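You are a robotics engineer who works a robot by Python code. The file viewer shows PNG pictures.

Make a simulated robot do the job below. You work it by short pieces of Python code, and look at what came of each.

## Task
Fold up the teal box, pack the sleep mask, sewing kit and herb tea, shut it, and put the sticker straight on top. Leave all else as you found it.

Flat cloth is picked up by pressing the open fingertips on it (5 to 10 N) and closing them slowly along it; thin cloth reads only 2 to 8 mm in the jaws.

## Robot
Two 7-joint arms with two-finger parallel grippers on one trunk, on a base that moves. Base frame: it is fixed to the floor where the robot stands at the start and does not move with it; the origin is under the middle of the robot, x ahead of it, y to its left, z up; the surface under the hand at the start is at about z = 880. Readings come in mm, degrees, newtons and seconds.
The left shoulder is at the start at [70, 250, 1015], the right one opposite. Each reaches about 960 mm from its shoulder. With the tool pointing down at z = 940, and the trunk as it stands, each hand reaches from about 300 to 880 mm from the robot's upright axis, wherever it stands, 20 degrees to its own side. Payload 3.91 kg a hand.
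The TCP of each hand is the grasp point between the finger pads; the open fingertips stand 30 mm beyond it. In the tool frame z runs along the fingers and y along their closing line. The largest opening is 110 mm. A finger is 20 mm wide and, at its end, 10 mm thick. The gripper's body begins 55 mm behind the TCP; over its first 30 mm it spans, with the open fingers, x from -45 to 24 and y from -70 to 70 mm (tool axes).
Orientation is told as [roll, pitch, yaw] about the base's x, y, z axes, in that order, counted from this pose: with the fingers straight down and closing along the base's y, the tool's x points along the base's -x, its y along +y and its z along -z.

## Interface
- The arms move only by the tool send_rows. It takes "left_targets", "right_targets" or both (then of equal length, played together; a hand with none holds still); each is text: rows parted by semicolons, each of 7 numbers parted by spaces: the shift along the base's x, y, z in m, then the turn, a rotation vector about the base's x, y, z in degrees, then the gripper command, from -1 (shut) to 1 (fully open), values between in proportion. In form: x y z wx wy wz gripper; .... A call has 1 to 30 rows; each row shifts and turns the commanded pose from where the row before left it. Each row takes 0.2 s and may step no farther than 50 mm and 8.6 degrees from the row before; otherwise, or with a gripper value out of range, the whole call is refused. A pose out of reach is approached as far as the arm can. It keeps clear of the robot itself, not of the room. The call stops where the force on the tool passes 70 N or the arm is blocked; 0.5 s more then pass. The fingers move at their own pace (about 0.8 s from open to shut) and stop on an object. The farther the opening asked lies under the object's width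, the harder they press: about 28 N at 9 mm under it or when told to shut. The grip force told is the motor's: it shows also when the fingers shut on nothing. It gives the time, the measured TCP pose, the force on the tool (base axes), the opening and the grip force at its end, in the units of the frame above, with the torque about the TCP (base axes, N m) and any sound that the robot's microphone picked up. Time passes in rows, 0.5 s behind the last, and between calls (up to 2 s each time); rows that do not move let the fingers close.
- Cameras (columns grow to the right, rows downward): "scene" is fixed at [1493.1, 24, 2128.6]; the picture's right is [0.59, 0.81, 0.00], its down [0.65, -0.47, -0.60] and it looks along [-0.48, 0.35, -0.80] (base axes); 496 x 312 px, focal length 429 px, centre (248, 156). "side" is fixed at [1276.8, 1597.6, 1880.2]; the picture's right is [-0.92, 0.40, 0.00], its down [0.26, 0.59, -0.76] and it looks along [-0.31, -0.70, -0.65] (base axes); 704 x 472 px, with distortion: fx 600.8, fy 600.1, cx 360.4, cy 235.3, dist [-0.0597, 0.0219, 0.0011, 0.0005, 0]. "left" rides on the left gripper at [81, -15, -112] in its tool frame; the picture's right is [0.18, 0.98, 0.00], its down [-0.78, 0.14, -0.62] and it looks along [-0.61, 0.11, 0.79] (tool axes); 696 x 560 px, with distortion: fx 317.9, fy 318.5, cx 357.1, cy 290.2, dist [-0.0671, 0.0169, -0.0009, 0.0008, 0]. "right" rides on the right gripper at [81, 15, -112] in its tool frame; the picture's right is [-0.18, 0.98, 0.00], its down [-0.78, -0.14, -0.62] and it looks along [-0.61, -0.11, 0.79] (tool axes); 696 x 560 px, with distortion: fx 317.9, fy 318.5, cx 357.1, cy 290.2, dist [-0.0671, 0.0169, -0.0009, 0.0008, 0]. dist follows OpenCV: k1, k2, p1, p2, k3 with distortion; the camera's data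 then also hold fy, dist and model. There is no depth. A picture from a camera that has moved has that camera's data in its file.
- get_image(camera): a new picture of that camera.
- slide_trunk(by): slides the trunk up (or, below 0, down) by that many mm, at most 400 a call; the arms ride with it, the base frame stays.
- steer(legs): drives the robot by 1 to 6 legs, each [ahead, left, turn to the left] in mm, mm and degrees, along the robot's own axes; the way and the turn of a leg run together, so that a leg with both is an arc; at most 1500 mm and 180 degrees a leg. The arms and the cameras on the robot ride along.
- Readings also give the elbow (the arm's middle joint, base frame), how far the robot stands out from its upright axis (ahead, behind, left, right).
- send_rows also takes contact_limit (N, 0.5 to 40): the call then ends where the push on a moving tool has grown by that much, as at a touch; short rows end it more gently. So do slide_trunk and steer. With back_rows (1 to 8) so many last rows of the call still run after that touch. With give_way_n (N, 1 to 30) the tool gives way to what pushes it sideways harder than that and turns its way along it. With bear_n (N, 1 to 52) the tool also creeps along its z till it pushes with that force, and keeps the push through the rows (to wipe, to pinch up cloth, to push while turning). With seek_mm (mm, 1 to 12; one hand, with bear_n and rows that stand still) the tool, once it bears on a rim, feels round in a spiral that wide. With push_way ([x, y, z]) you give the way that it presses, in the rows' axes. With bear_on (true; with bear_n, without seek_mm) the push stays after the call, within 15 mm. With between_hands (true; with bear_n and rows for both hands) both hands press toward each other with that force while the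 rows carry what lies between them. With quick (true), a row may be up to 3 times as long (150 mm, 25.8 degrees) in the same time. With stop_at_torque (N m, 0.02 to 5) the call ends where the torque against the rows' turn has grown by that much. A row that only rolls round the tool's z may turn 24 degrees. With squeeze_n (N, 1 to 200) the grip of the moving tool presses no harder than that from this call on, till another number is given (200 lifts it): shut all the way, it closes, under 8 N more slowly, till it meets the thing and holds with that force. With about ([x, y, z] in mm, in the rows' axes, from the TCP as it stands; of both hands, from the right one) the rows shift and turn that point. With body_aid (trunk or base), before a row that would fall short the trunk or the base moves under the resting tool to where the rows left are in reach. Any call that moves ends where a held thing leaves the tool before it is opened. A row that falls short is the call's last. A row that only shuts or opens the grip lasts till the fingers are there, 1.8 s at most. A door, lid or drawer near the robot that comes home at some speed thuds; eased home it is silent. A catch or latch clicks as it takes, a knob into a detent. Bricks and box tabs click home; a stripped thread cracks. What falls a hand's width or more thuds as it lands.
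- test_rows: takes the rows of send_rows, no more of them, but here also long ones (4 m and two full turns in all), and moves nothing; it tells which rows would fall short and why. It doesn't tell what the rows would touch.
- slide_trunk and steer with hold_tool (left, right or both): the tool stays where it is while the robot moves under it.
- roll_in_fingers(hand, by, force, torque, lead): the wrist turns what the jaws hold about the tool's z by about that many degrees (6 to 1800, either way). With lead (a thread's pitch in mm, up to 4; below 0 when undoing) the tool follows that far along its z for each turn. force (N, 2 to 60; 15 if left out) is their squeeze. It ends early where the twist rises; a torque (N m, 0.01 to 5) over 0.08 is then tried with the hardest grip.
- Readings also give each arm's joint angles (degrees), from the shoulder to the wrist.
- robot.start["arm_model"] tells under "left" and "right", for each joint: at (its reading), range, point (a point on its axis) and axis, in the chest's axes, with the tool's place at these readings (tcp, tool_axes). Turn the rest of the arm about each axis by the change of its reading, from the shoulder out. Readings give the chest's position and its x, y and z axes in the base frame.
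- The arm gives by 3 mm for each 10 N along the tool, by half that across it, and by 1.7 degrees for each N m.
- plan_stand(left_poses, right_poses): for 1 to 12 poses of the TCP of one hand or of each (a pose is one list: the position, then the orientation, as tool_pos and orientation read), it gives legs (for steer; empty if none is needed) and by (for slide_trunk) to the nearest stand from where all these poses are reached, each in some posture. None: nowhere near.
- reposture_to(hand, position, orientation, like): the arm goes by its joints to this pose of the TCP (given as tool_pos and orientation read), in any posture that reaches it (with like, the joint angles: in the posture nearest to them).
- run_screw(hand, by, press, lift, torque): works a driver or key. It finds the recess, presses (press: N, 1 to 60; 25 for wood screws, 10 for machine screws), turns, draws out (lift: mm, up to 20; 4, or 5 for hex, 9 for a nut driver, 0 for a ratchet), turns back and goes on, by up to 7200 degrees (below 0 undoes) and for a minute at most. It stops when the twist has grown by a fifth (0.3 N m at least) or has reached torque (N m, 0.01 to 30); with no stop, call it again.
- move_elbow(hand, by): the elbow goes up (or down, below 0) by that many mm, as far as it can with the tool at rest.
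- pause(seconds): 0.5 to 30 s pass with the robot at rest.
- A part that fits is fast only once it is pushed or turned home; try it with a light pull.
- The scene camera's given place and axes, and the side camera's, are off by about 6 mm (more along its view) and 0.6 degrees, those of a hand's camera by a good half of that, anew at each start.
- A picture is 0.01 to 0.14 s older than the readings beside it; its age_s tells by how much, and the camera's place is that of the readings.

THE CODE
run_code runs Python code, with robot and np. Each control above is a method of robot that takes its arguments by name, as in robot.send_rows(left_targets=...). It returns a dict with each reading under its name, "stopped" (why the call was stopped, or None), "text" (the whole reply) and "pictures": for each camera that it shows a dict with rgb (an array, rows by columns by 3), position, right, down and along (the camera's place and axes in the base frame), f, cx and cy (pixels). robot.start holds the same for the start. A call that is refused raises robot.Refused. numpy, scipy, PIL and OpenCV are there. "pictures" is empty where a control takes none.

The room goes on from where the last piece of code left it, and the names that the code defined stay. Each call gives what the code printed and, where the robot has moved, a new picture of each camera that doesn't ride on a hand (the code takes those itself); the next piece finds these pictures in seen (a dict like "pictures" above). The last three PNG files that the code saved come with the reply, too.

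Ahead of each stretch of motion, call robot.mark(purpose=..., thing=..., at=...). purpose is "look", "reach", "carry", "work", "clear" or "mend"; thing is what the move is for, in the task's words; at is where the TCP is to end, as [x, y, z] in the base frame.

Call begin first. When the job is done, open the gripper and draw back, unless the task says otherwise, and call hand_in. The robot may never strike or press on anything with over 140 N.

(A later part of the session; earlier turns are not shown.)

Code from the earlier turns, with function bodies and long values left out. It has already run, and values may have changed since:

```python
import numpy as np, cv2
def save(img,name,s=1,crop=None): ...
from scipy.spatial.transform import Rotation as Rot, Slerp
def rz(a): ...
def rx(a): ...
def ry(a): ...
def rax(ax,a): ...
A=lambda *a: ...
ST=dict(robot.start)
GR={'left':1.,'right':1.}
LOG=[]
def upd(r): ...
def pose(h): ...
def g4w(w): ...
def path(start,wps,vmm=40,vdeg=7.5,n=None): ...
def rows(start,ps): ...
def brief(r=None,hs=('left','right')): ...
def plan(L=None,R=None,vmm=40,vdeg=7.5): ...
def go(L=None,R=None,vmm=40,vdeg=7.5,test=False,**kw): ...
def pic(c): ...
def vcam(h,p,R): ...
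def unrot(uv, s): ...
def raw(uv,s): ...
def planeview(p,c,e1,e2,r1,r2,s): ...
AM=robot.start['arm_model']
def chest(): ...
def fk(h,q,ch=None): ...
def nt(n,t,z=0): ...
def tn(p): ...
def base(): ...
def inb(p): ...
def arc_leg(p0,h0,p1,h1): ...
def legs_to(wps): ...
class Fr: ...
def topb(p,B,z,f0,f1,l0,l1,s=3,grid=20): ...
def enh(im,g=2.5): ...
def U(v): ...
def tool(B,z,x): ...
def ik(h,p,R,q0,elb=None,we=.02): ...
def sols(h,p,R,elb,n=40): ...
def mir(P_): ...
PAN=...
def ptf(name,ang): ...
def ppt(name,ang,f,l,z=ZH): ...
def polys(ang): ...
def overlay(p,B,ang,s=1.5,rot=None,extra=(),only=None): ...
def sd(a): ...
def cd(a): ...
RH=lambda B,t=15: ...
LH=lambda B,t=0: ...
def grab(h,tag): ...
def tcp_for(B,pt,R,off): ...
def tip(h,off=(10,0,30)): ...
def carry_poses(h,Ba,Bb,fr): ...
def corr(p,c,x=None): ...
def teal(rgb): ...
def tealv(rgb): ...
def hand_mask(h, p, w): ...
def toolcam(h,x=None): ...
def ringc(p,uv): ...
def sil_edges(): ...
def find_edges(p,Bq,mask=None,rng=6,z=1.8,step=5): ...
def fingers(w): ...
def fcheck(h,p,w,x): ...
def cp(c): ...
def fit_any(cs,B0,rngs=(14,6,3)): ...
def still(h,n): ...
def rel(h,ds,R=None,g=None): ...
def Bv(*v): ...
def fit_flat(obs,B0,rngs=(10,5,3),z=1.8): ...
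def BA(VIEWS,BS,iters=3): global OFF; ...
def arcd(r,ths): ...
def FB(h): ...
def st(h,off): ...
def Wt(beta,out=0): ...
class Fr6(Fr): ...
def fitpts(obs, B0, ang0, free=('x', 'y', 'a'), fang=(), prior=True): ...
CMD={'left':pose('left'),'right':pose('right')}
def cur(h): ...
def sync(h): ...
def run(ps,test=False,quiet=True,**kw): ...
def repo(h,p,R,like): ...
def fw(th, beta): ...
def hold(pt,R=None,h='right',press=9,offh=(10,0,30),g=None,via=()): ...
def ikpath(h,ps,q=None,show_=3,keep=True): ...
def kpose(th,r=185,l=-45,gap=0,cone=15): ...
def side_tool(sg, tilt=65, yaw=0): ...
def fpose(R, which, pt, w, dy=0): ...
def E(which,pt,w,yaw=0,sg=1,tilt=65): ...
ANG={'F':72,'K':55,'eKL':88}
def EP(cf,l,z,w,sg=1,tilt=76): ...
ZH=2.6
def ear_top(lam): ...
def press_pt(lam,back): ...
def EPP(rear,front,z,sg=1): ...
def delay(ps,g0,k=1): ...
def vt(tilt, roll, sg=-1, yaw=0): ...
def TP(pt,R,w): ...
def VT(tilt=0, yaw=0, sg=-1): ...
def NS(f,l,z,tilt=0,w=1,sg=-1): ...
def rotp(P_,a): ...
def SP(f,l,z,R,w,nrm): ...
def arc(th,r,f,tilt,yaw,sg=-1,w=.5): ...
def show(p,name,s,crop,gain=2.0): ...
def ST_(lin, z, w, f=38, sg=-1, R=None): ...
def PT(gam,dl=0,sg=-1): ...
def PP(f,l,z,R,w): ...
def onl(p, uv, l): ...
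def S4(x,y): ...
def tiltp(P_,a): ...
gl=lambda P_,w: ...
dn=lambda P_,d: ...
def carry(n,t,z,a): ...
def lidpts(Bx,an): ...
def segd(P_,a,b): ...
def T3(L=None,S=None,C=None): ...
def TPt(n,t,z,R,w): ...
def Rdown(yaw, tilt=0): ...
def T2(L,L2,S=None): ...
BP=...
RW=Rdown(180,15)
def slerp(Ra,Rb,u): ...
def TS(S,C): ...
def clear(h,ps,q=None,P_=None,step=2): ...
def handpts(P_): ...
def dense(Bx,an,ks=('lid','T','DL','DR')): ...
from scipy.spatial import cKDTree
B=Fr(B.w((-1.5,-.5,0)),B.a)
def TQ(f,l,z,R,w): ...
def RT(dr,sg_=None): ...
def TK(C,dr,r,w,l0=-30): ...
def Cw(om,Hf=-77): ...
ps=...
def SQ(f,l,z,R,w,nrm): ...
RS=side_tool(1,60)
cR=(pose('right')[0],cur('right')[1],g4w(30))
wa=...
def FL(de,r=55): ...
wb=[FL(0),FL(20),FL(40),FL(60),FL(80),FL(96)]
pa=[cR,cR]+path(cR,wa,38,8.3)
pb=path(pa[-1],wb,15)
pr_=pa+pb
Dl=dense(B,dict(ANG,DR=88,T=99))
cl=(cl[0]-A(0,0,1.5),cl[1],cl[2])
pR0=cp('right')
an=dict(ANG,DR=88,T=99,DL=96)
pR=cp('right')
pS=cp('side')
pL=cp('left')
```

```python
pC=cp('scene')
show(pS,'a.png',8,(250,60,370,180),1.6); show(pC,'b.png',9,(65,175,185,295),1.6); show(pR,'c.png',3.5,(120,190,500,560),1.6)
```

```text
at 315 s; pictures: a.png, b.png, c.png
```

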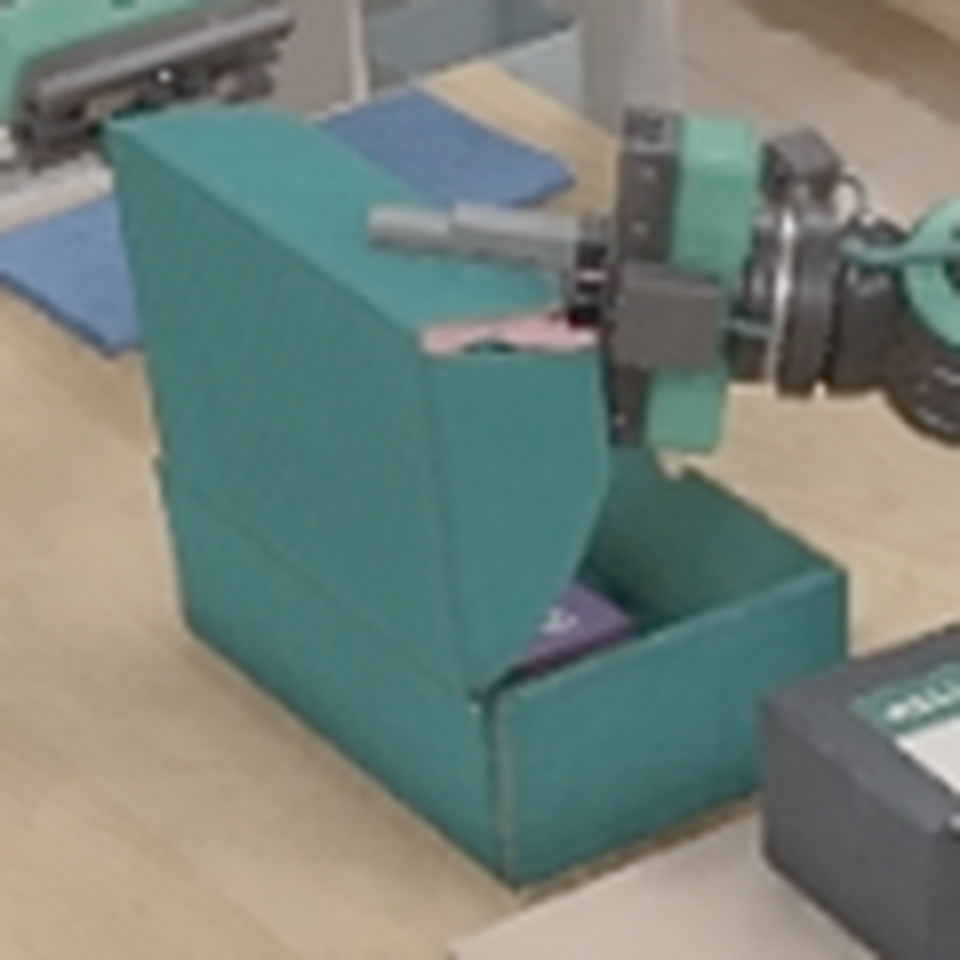

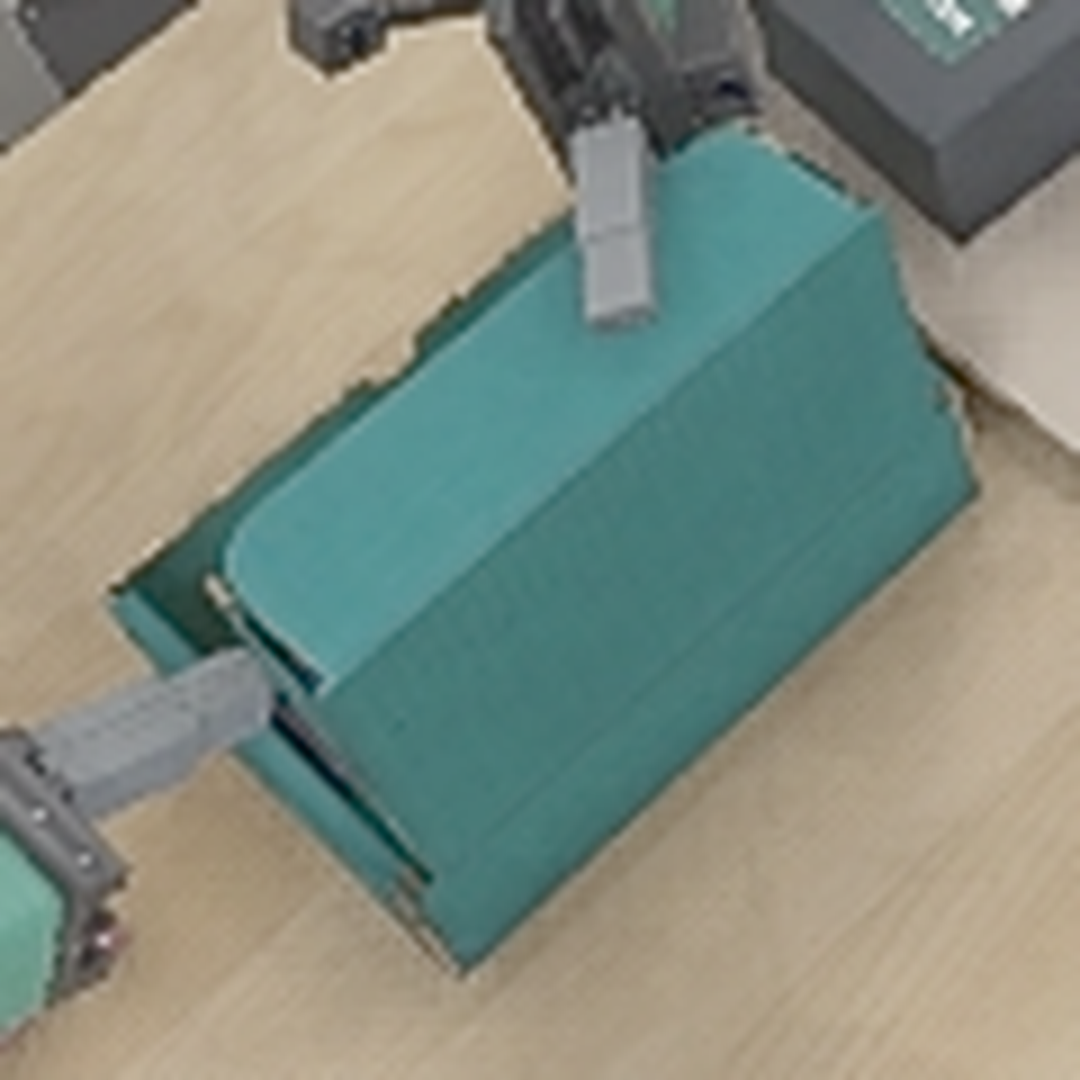

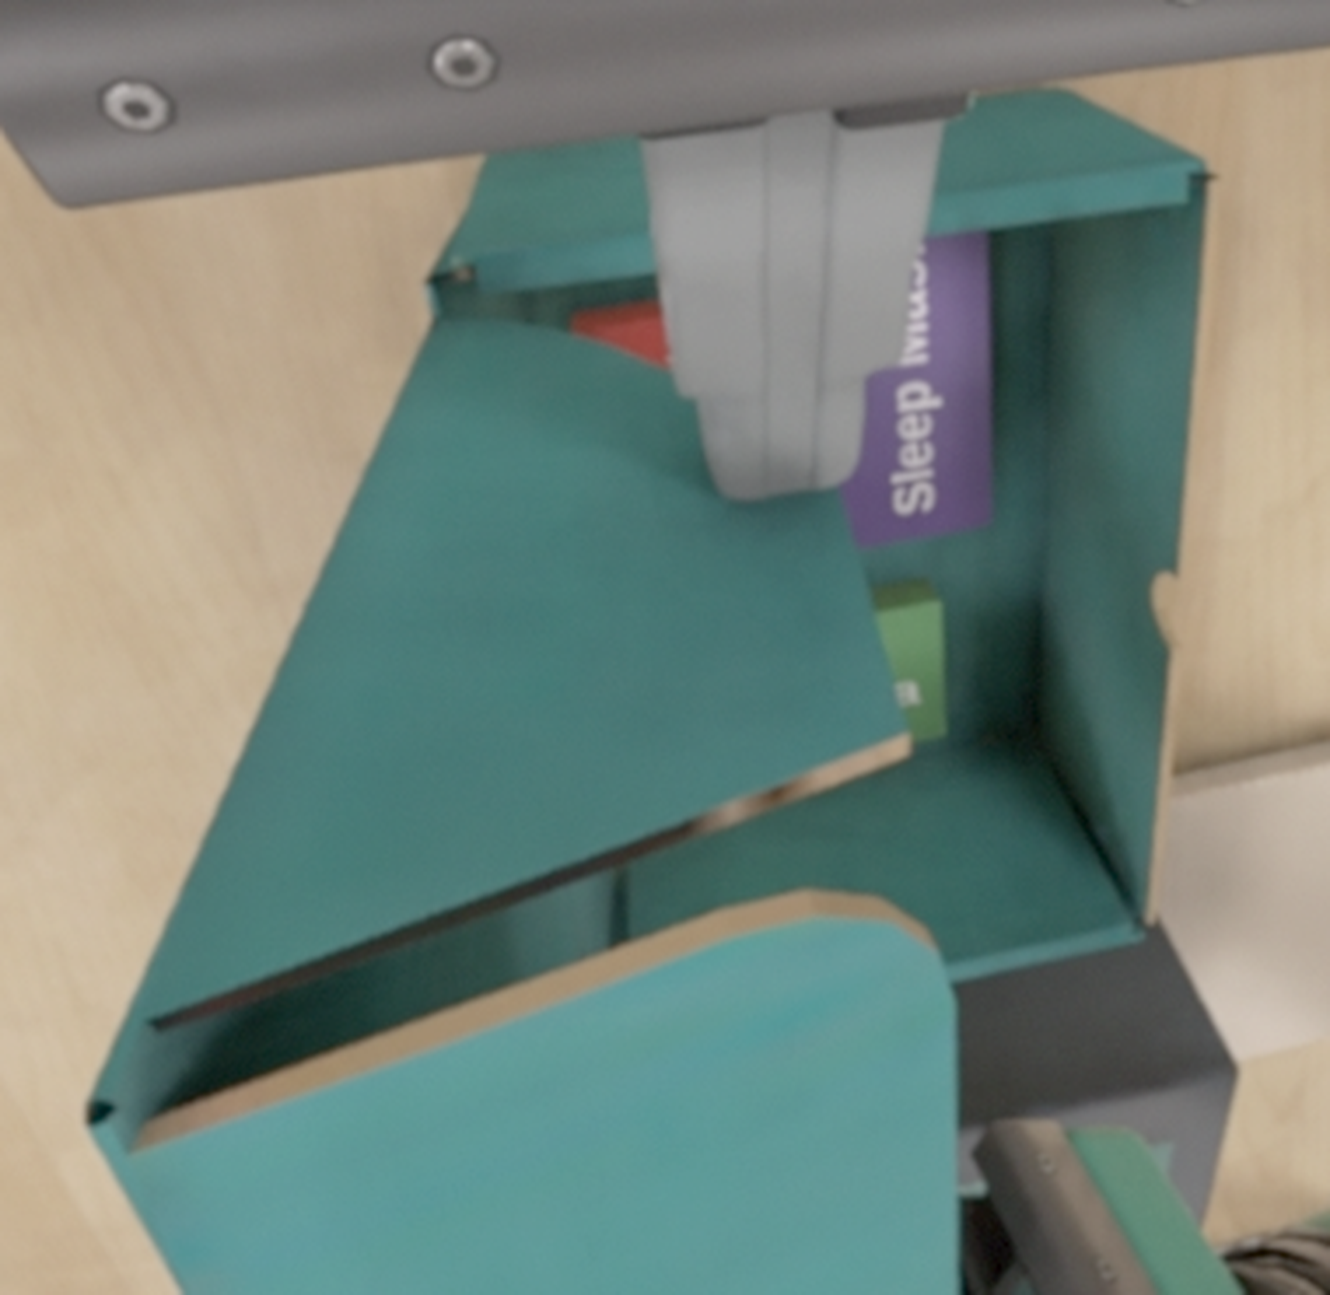

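```python
def oS(x,y): return (pS,(2000+x,480+y),8)
def oC(x,y): return (pC,(585+x,1575+y),9)
def oR(x,y): return (pR,(420+x,665+y),3.5)
obs=[oS(513,888)+('base',-77,-118.5),oS(187,620)+('base',-77,117.5),oS(845,568)+('OR',77,-196),oS(505,698)+('OR',-77,-196),oS(108,125)+('lid',-304,107),oS(420,328)+('lid',-304,-107),oS(598,352)+('DR',-273,-175),
 oC(463,972)+('base',-77,118.5),oC(978,488)+('base',-77,-118.5),oC(108,598)+('OL',77,196),oC(325,698)+('lid',-304,107),oC(880,208)+('lid',-304,-107),oC(215,582)+('DL',-273,175),
 oR(1212,177)+('F',154.3,116),oR(1152,920)+('F',154.3,-116),oR(1180,575)+('F',154.3,11),oR(430,280)+('K',-156,114.5),oR(910,745)+('DL',-273,175),oR(92,1112)+('lid',-304,107),oR(1200,162)+('OL',77,196)]
an0=dict(ANG,DR=88,T=99,DL=96,lid=0)
Bq,an=fitpts(obs,B,an0,free=('x','y','a'),fang=('F','K','lid','DL','DR'))
Bq6,an6=fitpts(obs,B,an0,free=('x','y','a','z','pitch','roll'),fang=('F','K','lid','DL','DR'))
print(Bq.b(tip('left',(0,0,30))).round(1),Bq.b(tip('right',(10,0,30))).round(1),ppt('lid',an,-304,0,1.5).round(1),ppt('K',an,-156,0,1.5).round(1))
```

```text
pose [776.4  62.5 880. ] 193.37 pitch 0 roll 0 in B [ 4.8 -1.1  0. ] {'F': 88.8, 'K': 85.3, 'lid': 1.0, 'DL': 95.0, 'DR': 82.8} res [0.6 1.2 0.7 1.5 2.3 1.5 0.3 1.6 0.9 0.8 0.4 0.3 0.2 1.9 1.2 0.6 1.5 0.1
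 0.8 1.6]
pose [776.2  63.4 879.4] 193.31 pitch -0.5 roll -0.2 in B [ 4.8 -2.  -0.6] {'F': 88.7, 'K': 84.8, 'lid': 0.9, 'DL': 94.9, 'DR': 82.6} res [0.5 1.2 0.4 1.2 2.2 1.6 0.3 1.4 0.9 0.6 0.5 0.4 0.2 1.6 0.7 0.5 2.1 0.3
 0.5 1.3]
[-66.  -28.7 223.2] [-26.8 103.3 156.5] [-93.4   0.  229.9] [-83.7   0.   82.2]
at 315 s; pictures: none, as the robot has not moved
```

```python
print(B.o,B.a,Bq.o,Bq.a); print(an); print(ANG)
brief()
pl,pr,ps_,pc=cp('left'),cp('right'),cp('side'),cp('scene')
show(pl,'l.png',1.5,None,1.5); show(pr,'r.png',1.5,None,1.5); save(ps_['rgb'],'s.png',2,None)
```

```text
[781.3581599  62.5353977 880.       ] 193.9 [776.38272978  62.48419489 880.        ] 193.3717158367121
{'F': np.float64(88.80200975309243), 'K': np.float64(85.27156321156154), 'eKL': 88, 'eFL': 88, 'eKR': 88, 'eFR': 88, 'OR': 90, 'SR': 90, 'IR': 90, 'OL': 90, 'SL': 90, 'IL': 90, 'DR': np.float64(82.83001005730489), 'T': 99, 'DL': np.float64(95.0303819152603), 'lid': np.float64(0.9646824795128295)}
{'F': 87, 'K': 86.7, 'eKL': 88, 'eFL': 88, 'eKR': 88, 'eFR': 88, 'OR': 90, 'SR': 90, 'IR': 90, 'OL': 90, 'SL': 90, 'IL': 90}
t 315.1 stopped: None
  left [806.5, 116.9, 1098.3] [-99.4, -6.8, 68.9] F [-2.0, 1.9, 0.0] M [0.08, 0.22, -0.26] w 2.2 28.2 elb [325.6, 387.7, 978.5] q [34.9, 27.0, -46.3, 103.0, -18.7, -14.9, 143.1]
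  right [833.8, -61.9, 1042.8] [0.0, 60.0, -76.1] F [0.9, -1.5, -0.3] M [-0.01, 0.0, -0.06] w 0.0 21.7 elb [601.6, -477.4, 1103.8] q [56.8, 38.3, -54.7, 80.9, 114.9, -66.7, 114.6]
  > right joints allow a turn about the tool's z of: [60.0, -290.0]
  > stops so far: 1, the hardest at 88 N
at 315 s; pictures: l.png, r.png, s.png
```

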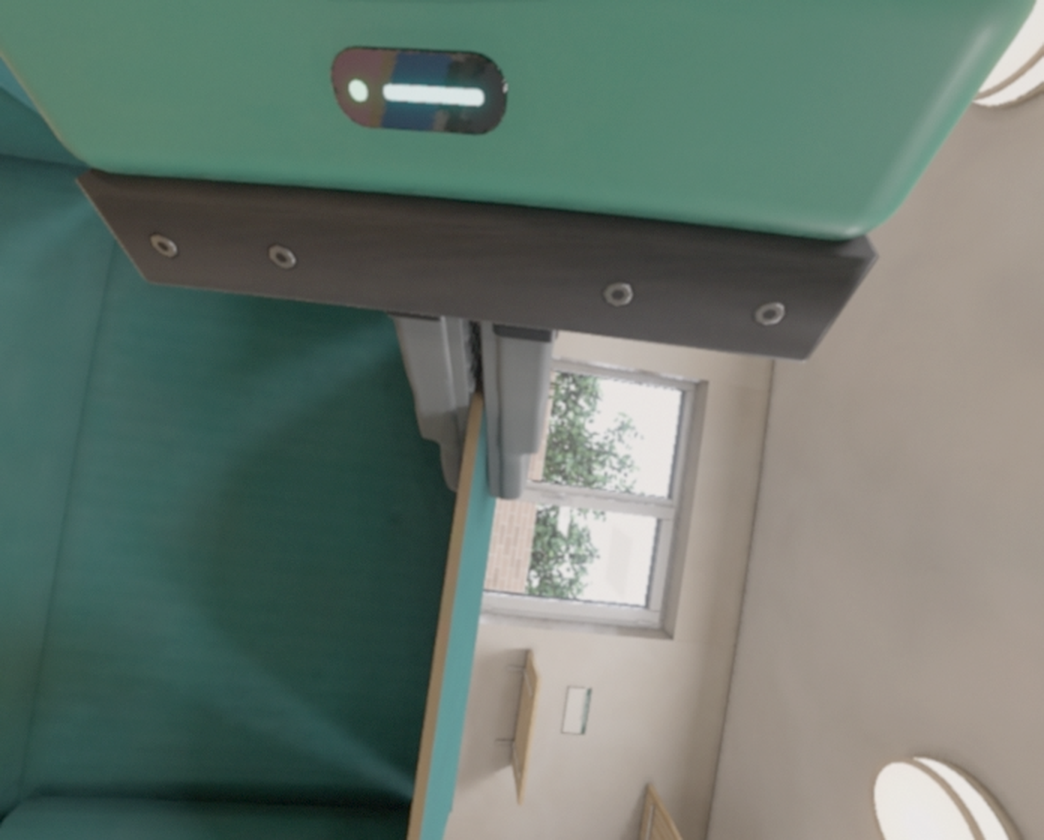

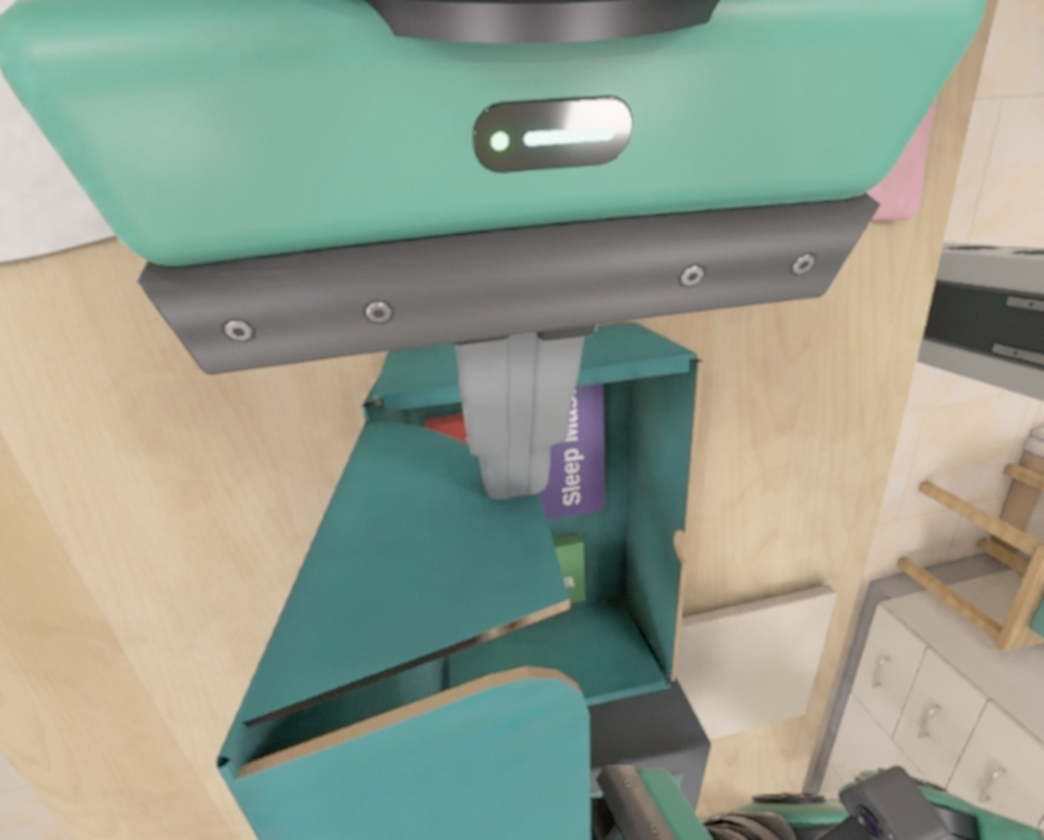

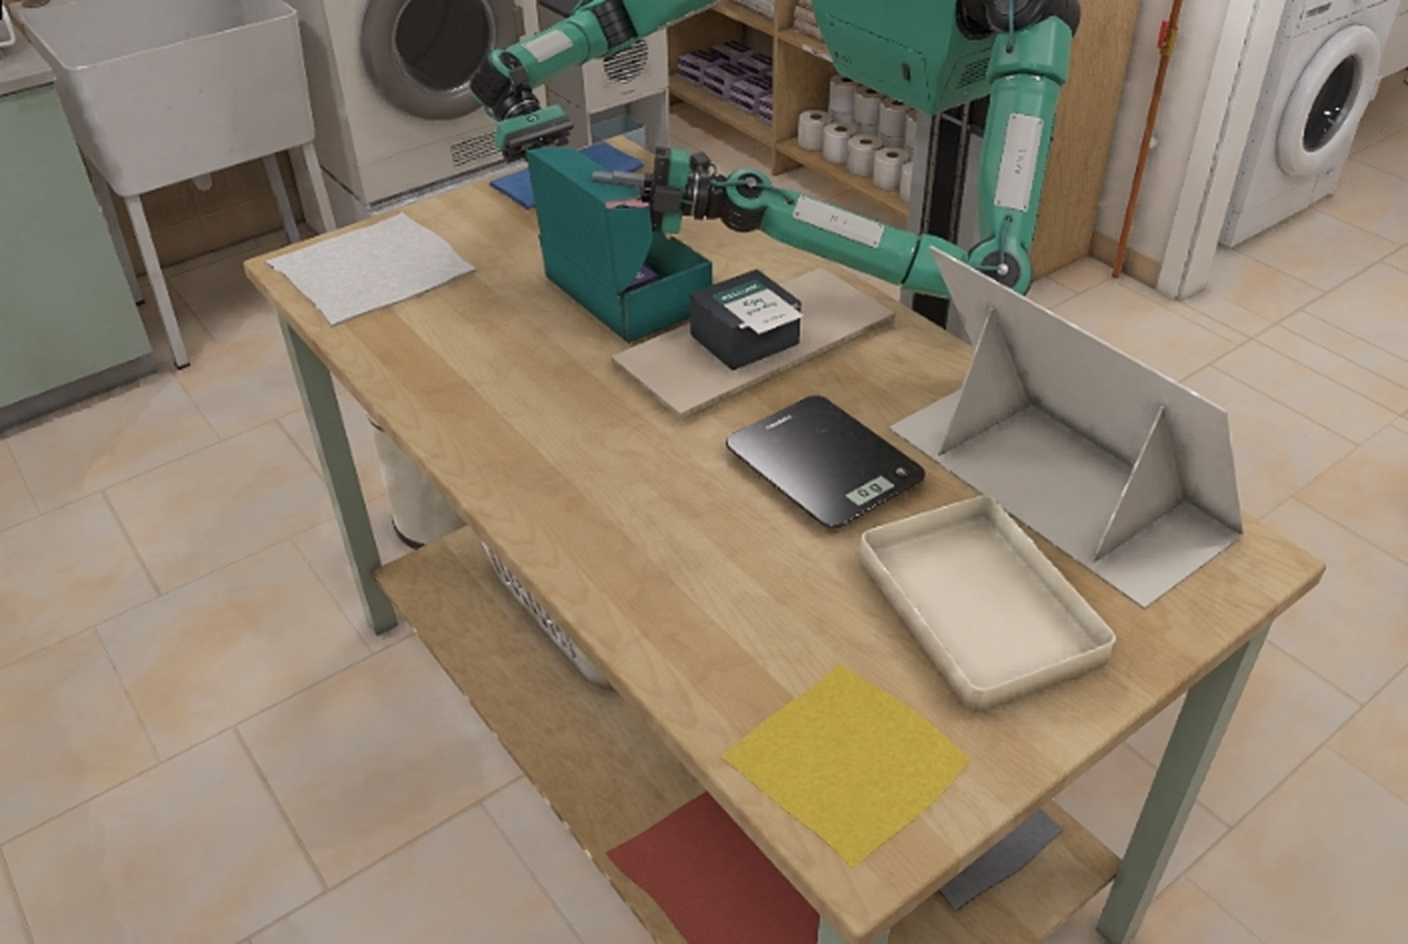

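```python
B=Bq
for k in ['lid','T','DL','DR','K','F','OR','SR','IR']: print(k,PAN[k])
print(ZH)
save(overlay(pr,B,an,1.5),'r.png',1,None)
save(overlay(ps_,B,an,5),'s.png',1,(1200,280,1950,900))
save(ps_['rgb'],'s2.png',6,(240,56,390,180))
for k in ['lid','T','DL','DR']: print(k,polys(an)[k].round(0).tolist())
```

```text
lid ('K', ((-156, 0), (0, 1)), [(-156, 107), (-304, 107), (-304, -107), (-156, -107)])
T ('lid', ((-304, 0), (0, 1)), [(-304, 101), (-355, 101), (-369, 95), (-375, 81), (-375, -81), (-369, -95), (-355, -101), (-304, -101)])
DL ('lid', ((0, 107), (1, 0)), [(-160, 107), (-161, 120), (-170, 137), (-190, 156), (-220, 175), (-273, 175), (-298, 107)])
DR ('lid', ((0, -107), (-1, 0)), [(-160, -107), (-161, -120), (-170, -137), (-190, -156), (-220, -175), (-273, -175), (-298, -107)])
K ('base', ((-76, 0), (0, 1)), [(-76, 114.5), (-156, 114.5), (-156, -114.5), (-76, -114.5)])
F ('base', ((76, 0), (0, -1)), [(76, 116), (154.3, 116), (154.3, 11), (146, 8), (143, 0), (146, -8), (154.3, -11), (154.3, -116), (76, -116)])
OR ('base', ((0, -117.5), (-1, 0)), [(77, -117.5), (77, -196), (-77, -196), (-77, -117.5)])
SR ('OR', ((0, -196), (-1, 0)), [(73, -196), (73, -203), (-73, -203), (-73, -196)])
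IR ('SR', ((0, -203), (-1, 0)), [(73, -203), (70.5, -279), (53, -279), (52, -283), (28, -283), (27, -279), (-27, -279), (-28, -283), (-52, -283), (-53, -279), (-70.5, -279), (-73, -203)])
2.6
lid [[-83.0, 107.0, 82.0], [-92.0, 107.0, 230.0], [-92.0, -107.0, 230.0], [-83.0, -107.0, 82.0]]
T [[-92.0, 101.0, 230.0], [-42.0, 101.0, 225.0], [-28.0, 95.0, 224.0], [-22.0, 81.0, 224.0], [-22.0, -81.0, 224.0], [-28.0, -95.0, 224.0], [-42.0, -101.0, 225.0], [-92.0, -101.0, 230.0]]
DL [[-83.0, 107.0, 86.0], [-70.0, 106.0, 88.0], [-54.0, 104.0, 98.0], [-36.0, 103.0, 119.0], [-19.0, 101.0, 151.0], [-23.0, 101.0, 204.0], [-92.0, 107.0, 224.0]]
DR [[-83.0, -107.0, 86.0], [-70.0, -109.0, 88.0], [-54.0, -111.0, 98.0], [-36.0, -113.0, 119.0], [-19.0, -115.0, 151.0], [-23.0, -115.0, 204.0], [-92.0, -107.0, 224.0]]
at 315 s; pictures: r.png, s.png, s2.png
```

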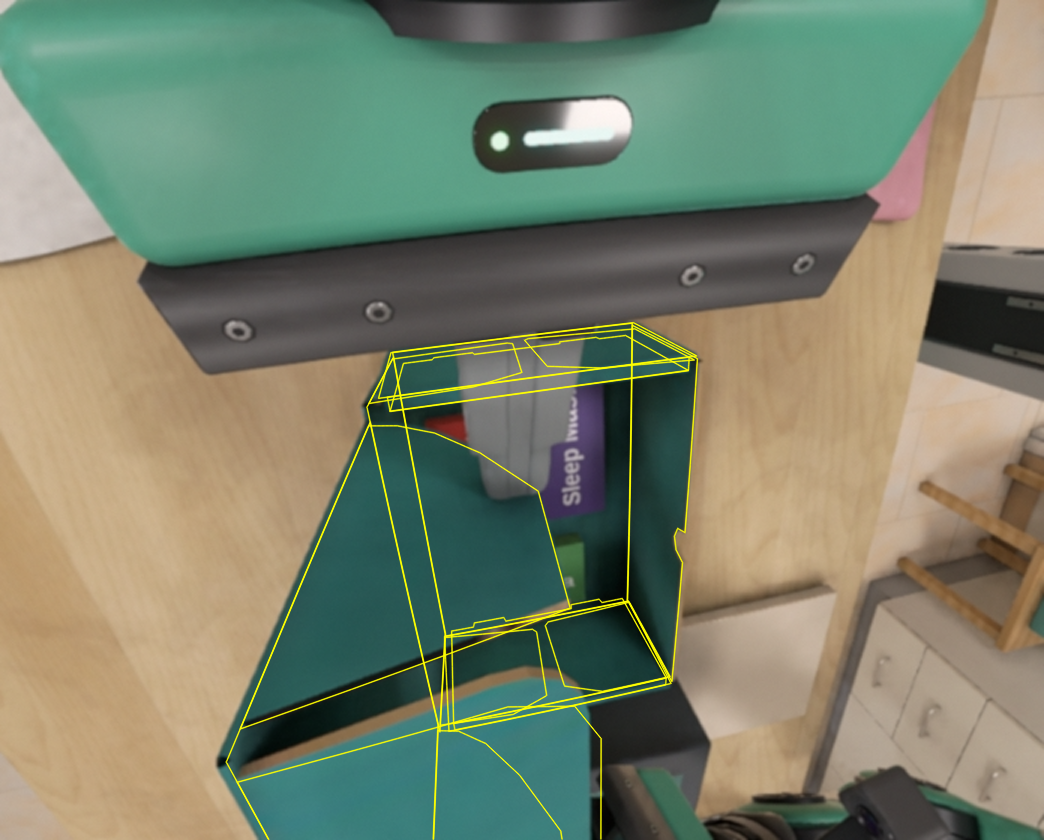

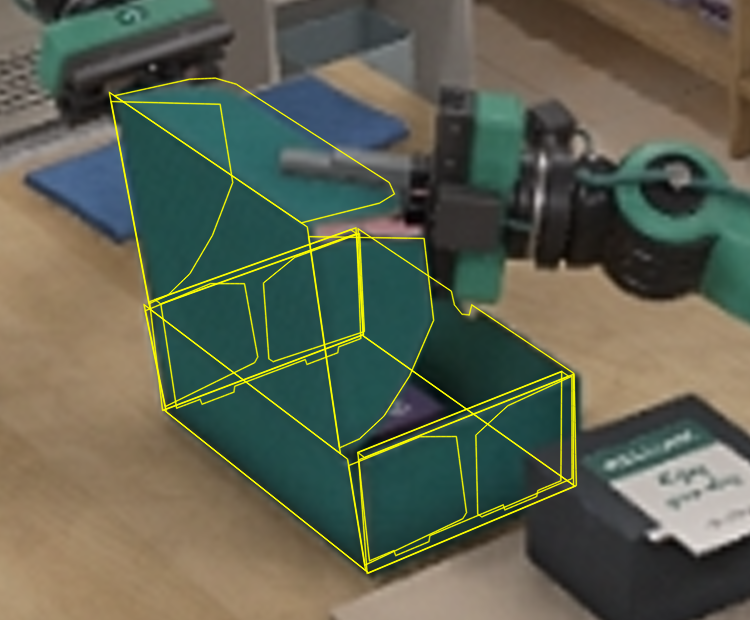

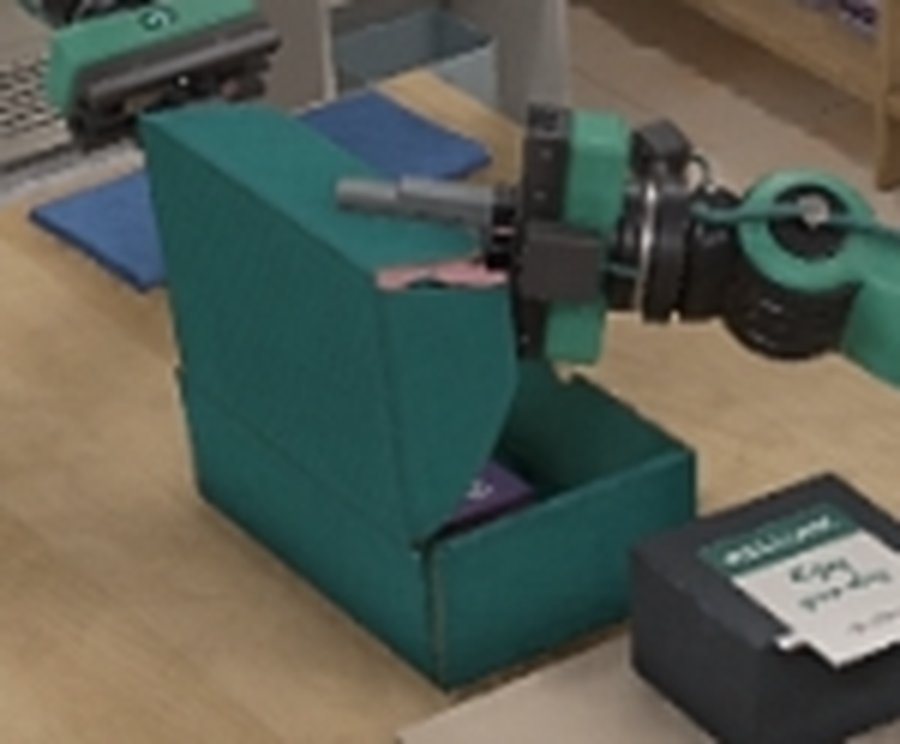

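```python
print(AM['left']['range'])
pL,RL=pose('left'); tipL=B.b(pL+RL@A(0,0,30)); print('tipL',tipL.round(1),'cmd',B.b(CMD['left'][0]+CMD['left'][1]@A(0,0,30)).round(1),'Rerr',np.degrees(Rot.from_matrix(B.R.T@CMD['left'][1]@RT(-12).T@B.R).as_rotvec()).round(2),np.degrees(Rot.from_matrix(B.R.T@RL@RT(-12).T@B.R).as_rotvec()).round(2))
def Hf_(om): return np.interp(om,[45,93.75],[-80,-83.7])
def dr_(om): return np.interp(om,[34,93.75],[-4,-12])
tc=B.b(CMD['left'][0]+CMD['left'][1]@A(0,0,30)); C0=A(tc[0]-28*cd(-12),tc[2]-28*sd(-12)); print('C0',C0,np.hypot(C0[0]+83.7,C0[1]-82.3))
def LL(om,L=146.6,w=0): 
    P_=TK((Hf_(om)+L*cd(om),82.3+L*sd(om)),dr_(om),28,w,l0=-28.7); return (P_[0],P_[1],-1.)
def RF(om):
    s=np.interp(om,[50,93.75],[88,70.4]); d=np.interp(om,[50,93.75],[44,52]); l=np.interp(om,[75,93.75],[102.8,103.3])
    return SP(Hf_(om)+s*cd(om)+d*sd(om),l,82.3+s*sd(om)-d*cd(om),RS,0,(0,-1,0))
print(B.b(RF(93.75)[0]).round(1),B.b(CMD['right'][0]).round(1),GR)
oms=np.linspace(93.75,34,16)[1:]
q=ikpath('left',[LL(o) for o in oms],show_=2)
clear('left',[LL(o) for o in oms])
run({'left':[LL(o) for o in oms],'right':[RF(max(o,48)) for o in oms]},test=True)
print([ (l['t'],l['left_wrist_force'],l['left_moment']) for l in LOG[-6:] if 'left_wrist_force' in l])
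```

```text
[[-66.0, 170.0], [-23.0, 147.0], [-147.0, 147.0], [2.0, 144.0], [-164.0, 164.0], [-115.0, 115.0], [-172.0, 172.0]]
tipL [-66.  -28.7 223.2] cmd [-65.  -29.  224.4] Rerr [-0.02 -0.08  0.31] [-0.23 -0.42 -0.01]
C0 [-92.3796147  230.18855337] 148.14303875121206
[-36.7 134.3 162.3] [-26.  134.3 161.6] {'left': np.float64(-0.990909090909091), 'right': np.float64(-0.990909090909091)}
0 [ 34.  27. -46. 104. -19. -15. 143.] e 0.0 elb [ 366. -418.   95.] wr [ 121. -155.  187.] tcp [-31. -46. 218.]
2 [ 32.  29. -46. 108. -18. -18. 143.] e 0.0 elb [ 376. -426.   93.] wr [ 143. -155.  190.] tcp [-10. -46. 218.]
4 [ 30.  30. -47. 112. -18. -20. 143.] e 0.0 elb [ 387. -434.   90.] wr [ 164. -155.  189.] tcp [ 11. -46. 215.]
6 [ 28.  31. -47. 115. -19. -22. 143.] e 0.0 elb [ 400. -439.   85.] wr [ 184. -155.  186.] tcp [ 30. -46. 209.]
8 [ 26.  31. -47. 117. -19. -24. 143.] e 0.0 elb [ 414. -442.   80.] wr [ 204. -155.  180.] tcp [ 49. -46. 200.]
10 [ 23.  32. -47. 119. -20. -24. 143.] e 0.0 elb [ 430. -445.   74.] wr [ 221. -155.  172.] tcp [ 66. -46. 189.]
12 [ 20.  32. -46. 120. -22. -24. 143.] e 0.0 elb [ 446. -446.   67.] wr [ 236. -155.  162.] tcp [ 81. -46. 176.]
14 [ 17.  32. -46. 121. -23. -24. 143.] e 0.0 elb [ 462. -445.   61.] wr [ 249. -155.  150.] tcp [ 94. -46. 161.]
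(0, 150, 150, 351, [-42, 295, 975])
(2, 152, 152, 349, [-52, 304, 973])
(4, 156, 156, 348, [-64, 311, 970])
(6, 162, 161, 348, [-76, 317, 965])
(8, 169, 169, 349, [-91, 320, 960])
(10, 178, 177, 350, [-106, 323, 954])
(12, 189, 187, 352, [-122, 324, 947])
(14, 202, 197, 352, [-138, 323, 941])
15 rows; every row is in reach
[(298.6, [-0.6, 0.4, -0.2], [0.03, 0.03, -0.01]), (302.6, [-1.8, -0.5, 0.8], [-0.26, 0.17, -0.37]), (305.1, [0.3, -0.5, -0.5], [-0.02, -0.01, 0.03]), (309.0, [-1.0, -1.7, 0.1], [0.05, 0.18, -0.15]), (313.0, [-0.4, 1.3, 0.1], [0.11, 0.19, -0.08]), (315.1, [-2.0, 1.9, 0.0], [0.08, 0.22, -0.26])]
at 315 s; pictures: scene, side
```

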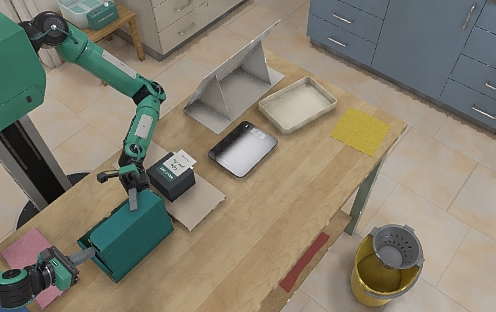

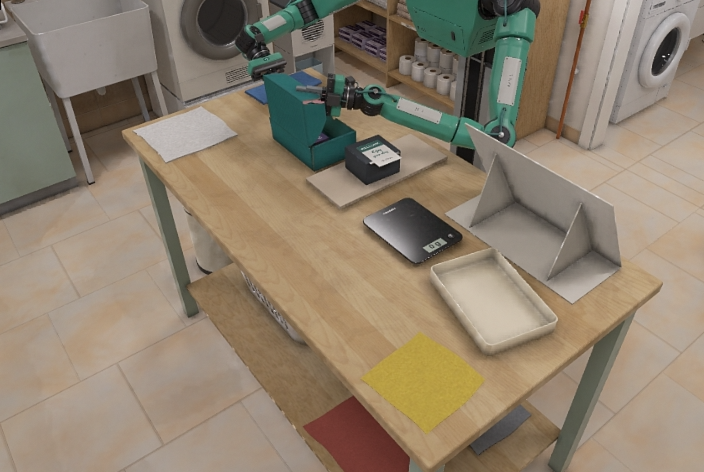

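```python
def RF(om):
    s=np.interp(om,[50,93.75],[88,70.4]); d=np.interp(om,[50,93.75],[46,62]); l=np.interp(om,[75,93.75],[102.8,103.3])
    return SP(Hf_(om)+s*cd(om)+d*sd(om),l,82.3+s*sd(om)-d*cd(om),RS,.5,(0,-1,0))
def LL(om,L=None,w=.5):
    L=np.interp(om,[80,93.75],[147.2,148.0]) if L is None else L
    return TK((Hf_(om)+L*cd(om),82.3+L*sd(om)),dr_(om),28,w,l0=-28.5)
oms=[91.5,88,84.5,81,78]
robot.mark(purpose='work',thing='lid of the teal box',at=LL(34)[0].round().tolist())
run({'left':[LL(o) for o in oms],'right':[RF(o) for o in oms]})
st('left',(0,0,30)); st('right',(-10,0,30)); print(B.R.T@np.array(ST['left_moment']))
pl,pr,ps_,pc=cp('left'),cp('right'),cp('side'),cp('scene')
a2=dict(an); a2.update(K=86.3,lid=15.7,T=88,DR=88,DL=97)
save(overlay(pr,B,a2,1.5),'r.png',1,None)
save(np.hstack([overlay(ps_,B,a2,6)[336:1080,1440:2340],cv2.resize(ps_['rgb'],None,fx=6,fy=6,interpolation=cv2.INTER_CUBIC)[336:1080,1440:2340]]),'s.png')
save(np.hstack([overlay(pc,B,a2,7)[1150:2050,450:1350],cv2.resize(pc['rgb'],None,fx=7,fy=7,interpolation=cv2.INTER_CUBIC)[1150:2050,450:1350]]),'c.png')
```

```text
left tip [-25.7 -29.4 222.4] F [-0.7 -2.3  1.4] w 2.2 None
right tip [-11.1 114.6 128.9] F [ 1.8  1.6 -0.2] w 0.0 None
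[ 0.00326907 -0.07272766  0.25      ]
at 316 s; pictures: scene, side, r.png, s.png, c.png
```

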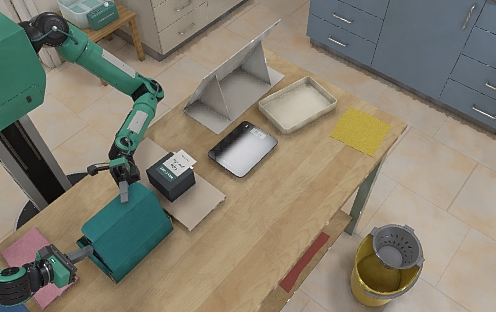

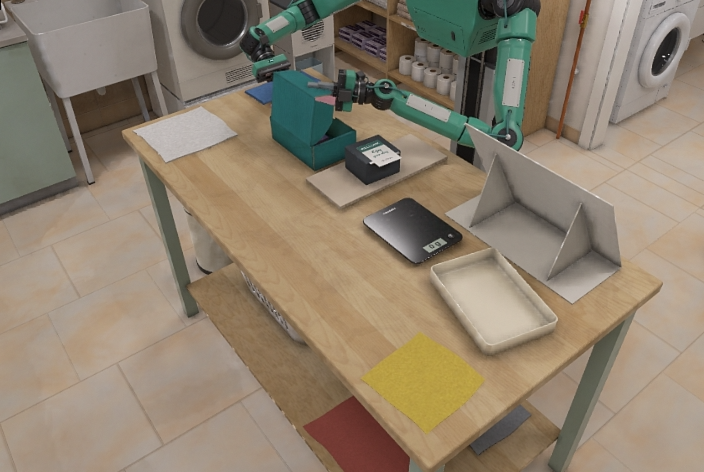

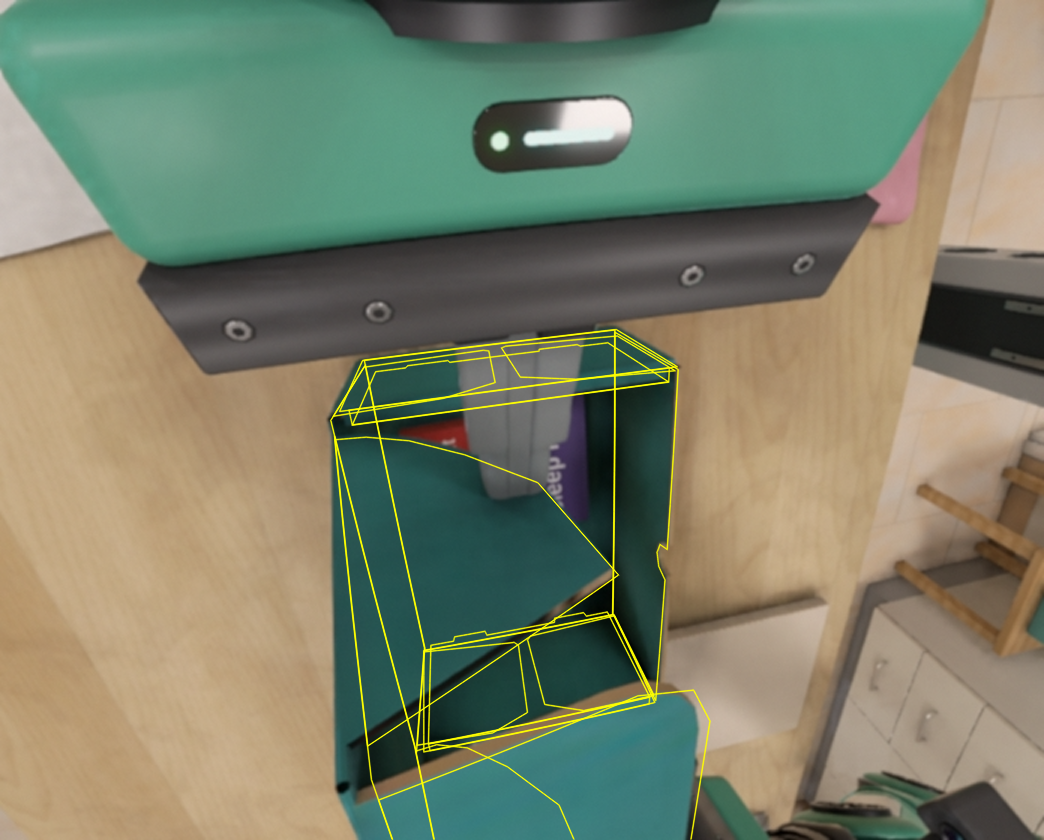

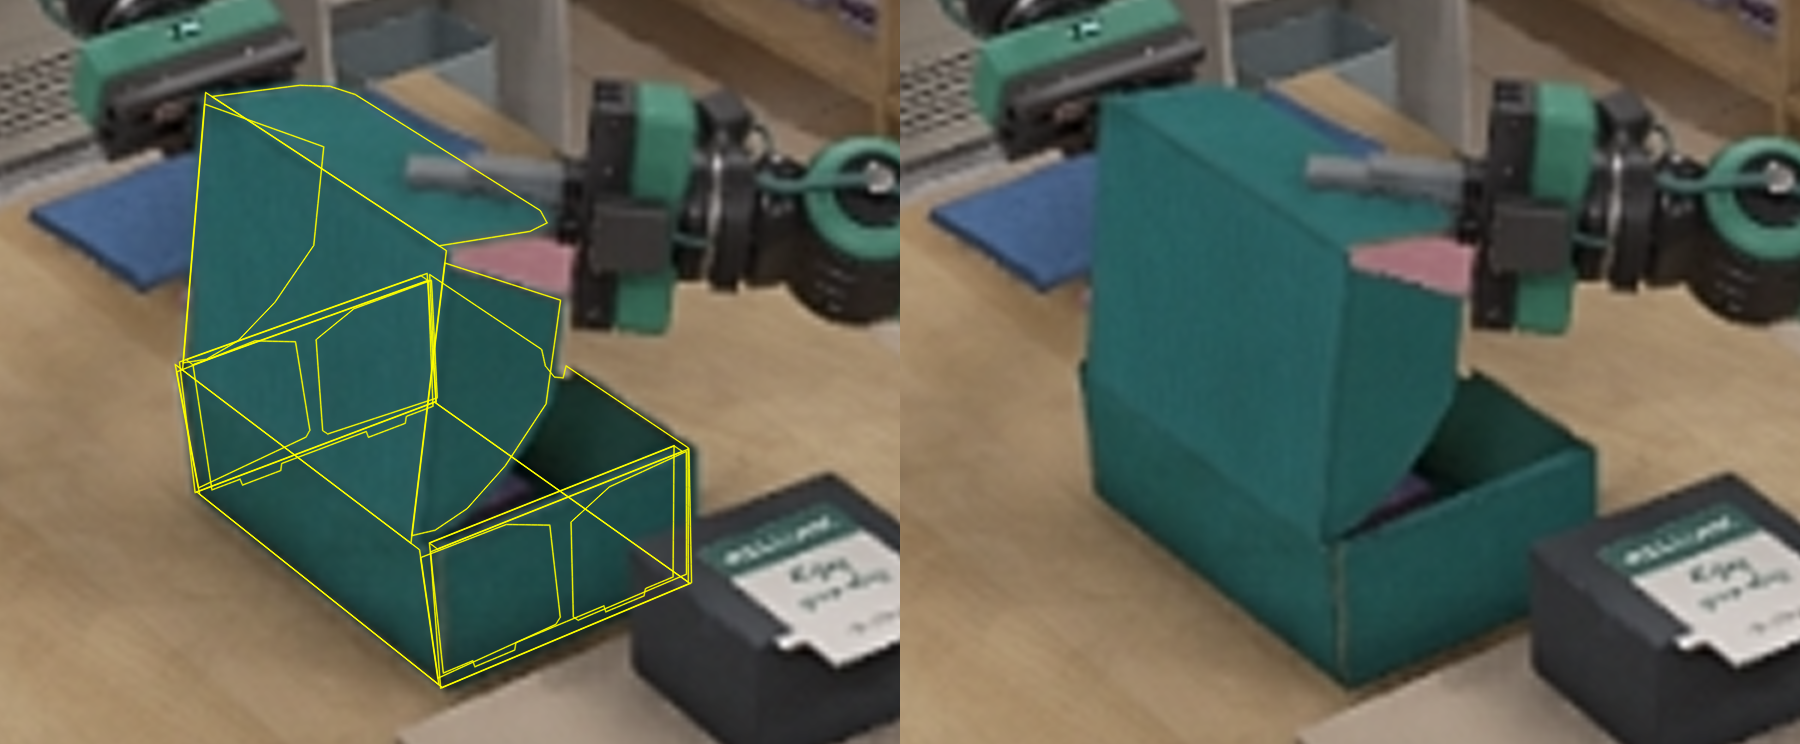

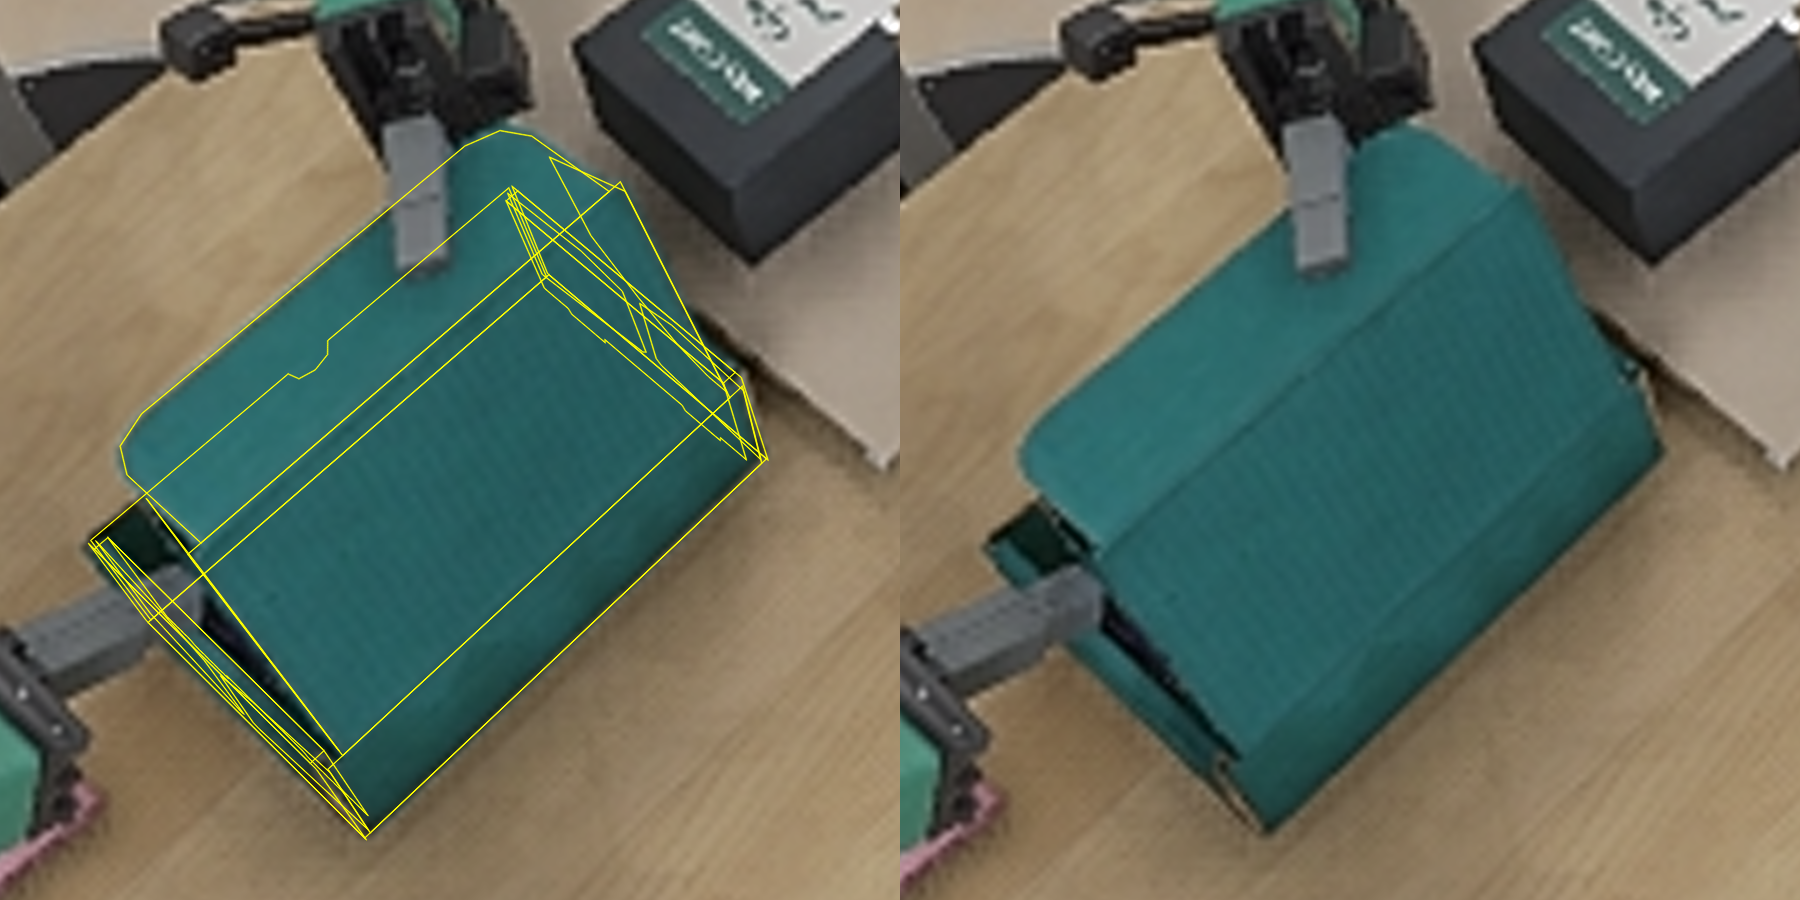

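```python
oms=[75,72,69,66,63,60]
r=run({'left':[LL(o) for o in oms],'right':[RF(o+1.5) for o in oms]},contact_limit=6)
st('left',(0,0,30)); st('right',(10,0,30)); print(B.R.T@np.array(ST['left_moment']))
def look(a2):
    global pl,pr,ps_,pc
    pl,pr,ps_,pc=cp('left'),cp('right'),cp('side'),cp('scene')
    save(overlay(pr,B,a2,1.5),'r.png',1,None)
    save(np.hstack([overlay(ps_,B,a2,6)[336:1080,1440:2340],cv2.resize(ps_['rgb'],None,fx=6,fy=6,interpolation=cv2.INTER_CUBIC)[336:1080,1440:2340]]),'s.png')
    save(overlay(pl,B,a2,1.5),'l.png',1,None)
a2.update(K=87.2,lid=31.5,T=69,DR=90,DL=97); look(a2)
```

```text
left tip [ 20.2 -29.5 208. ] F [-0.5 -2.   4.5] w 2.2 None
right tip [  2.2 103.9 132.1] F [ 1.1  1.1 -1.1] w 0.0 None
[0.07544024 0.18764    0.29      ]
at 319 s; pictures: scene, side, r.png, s.png, l.png
```

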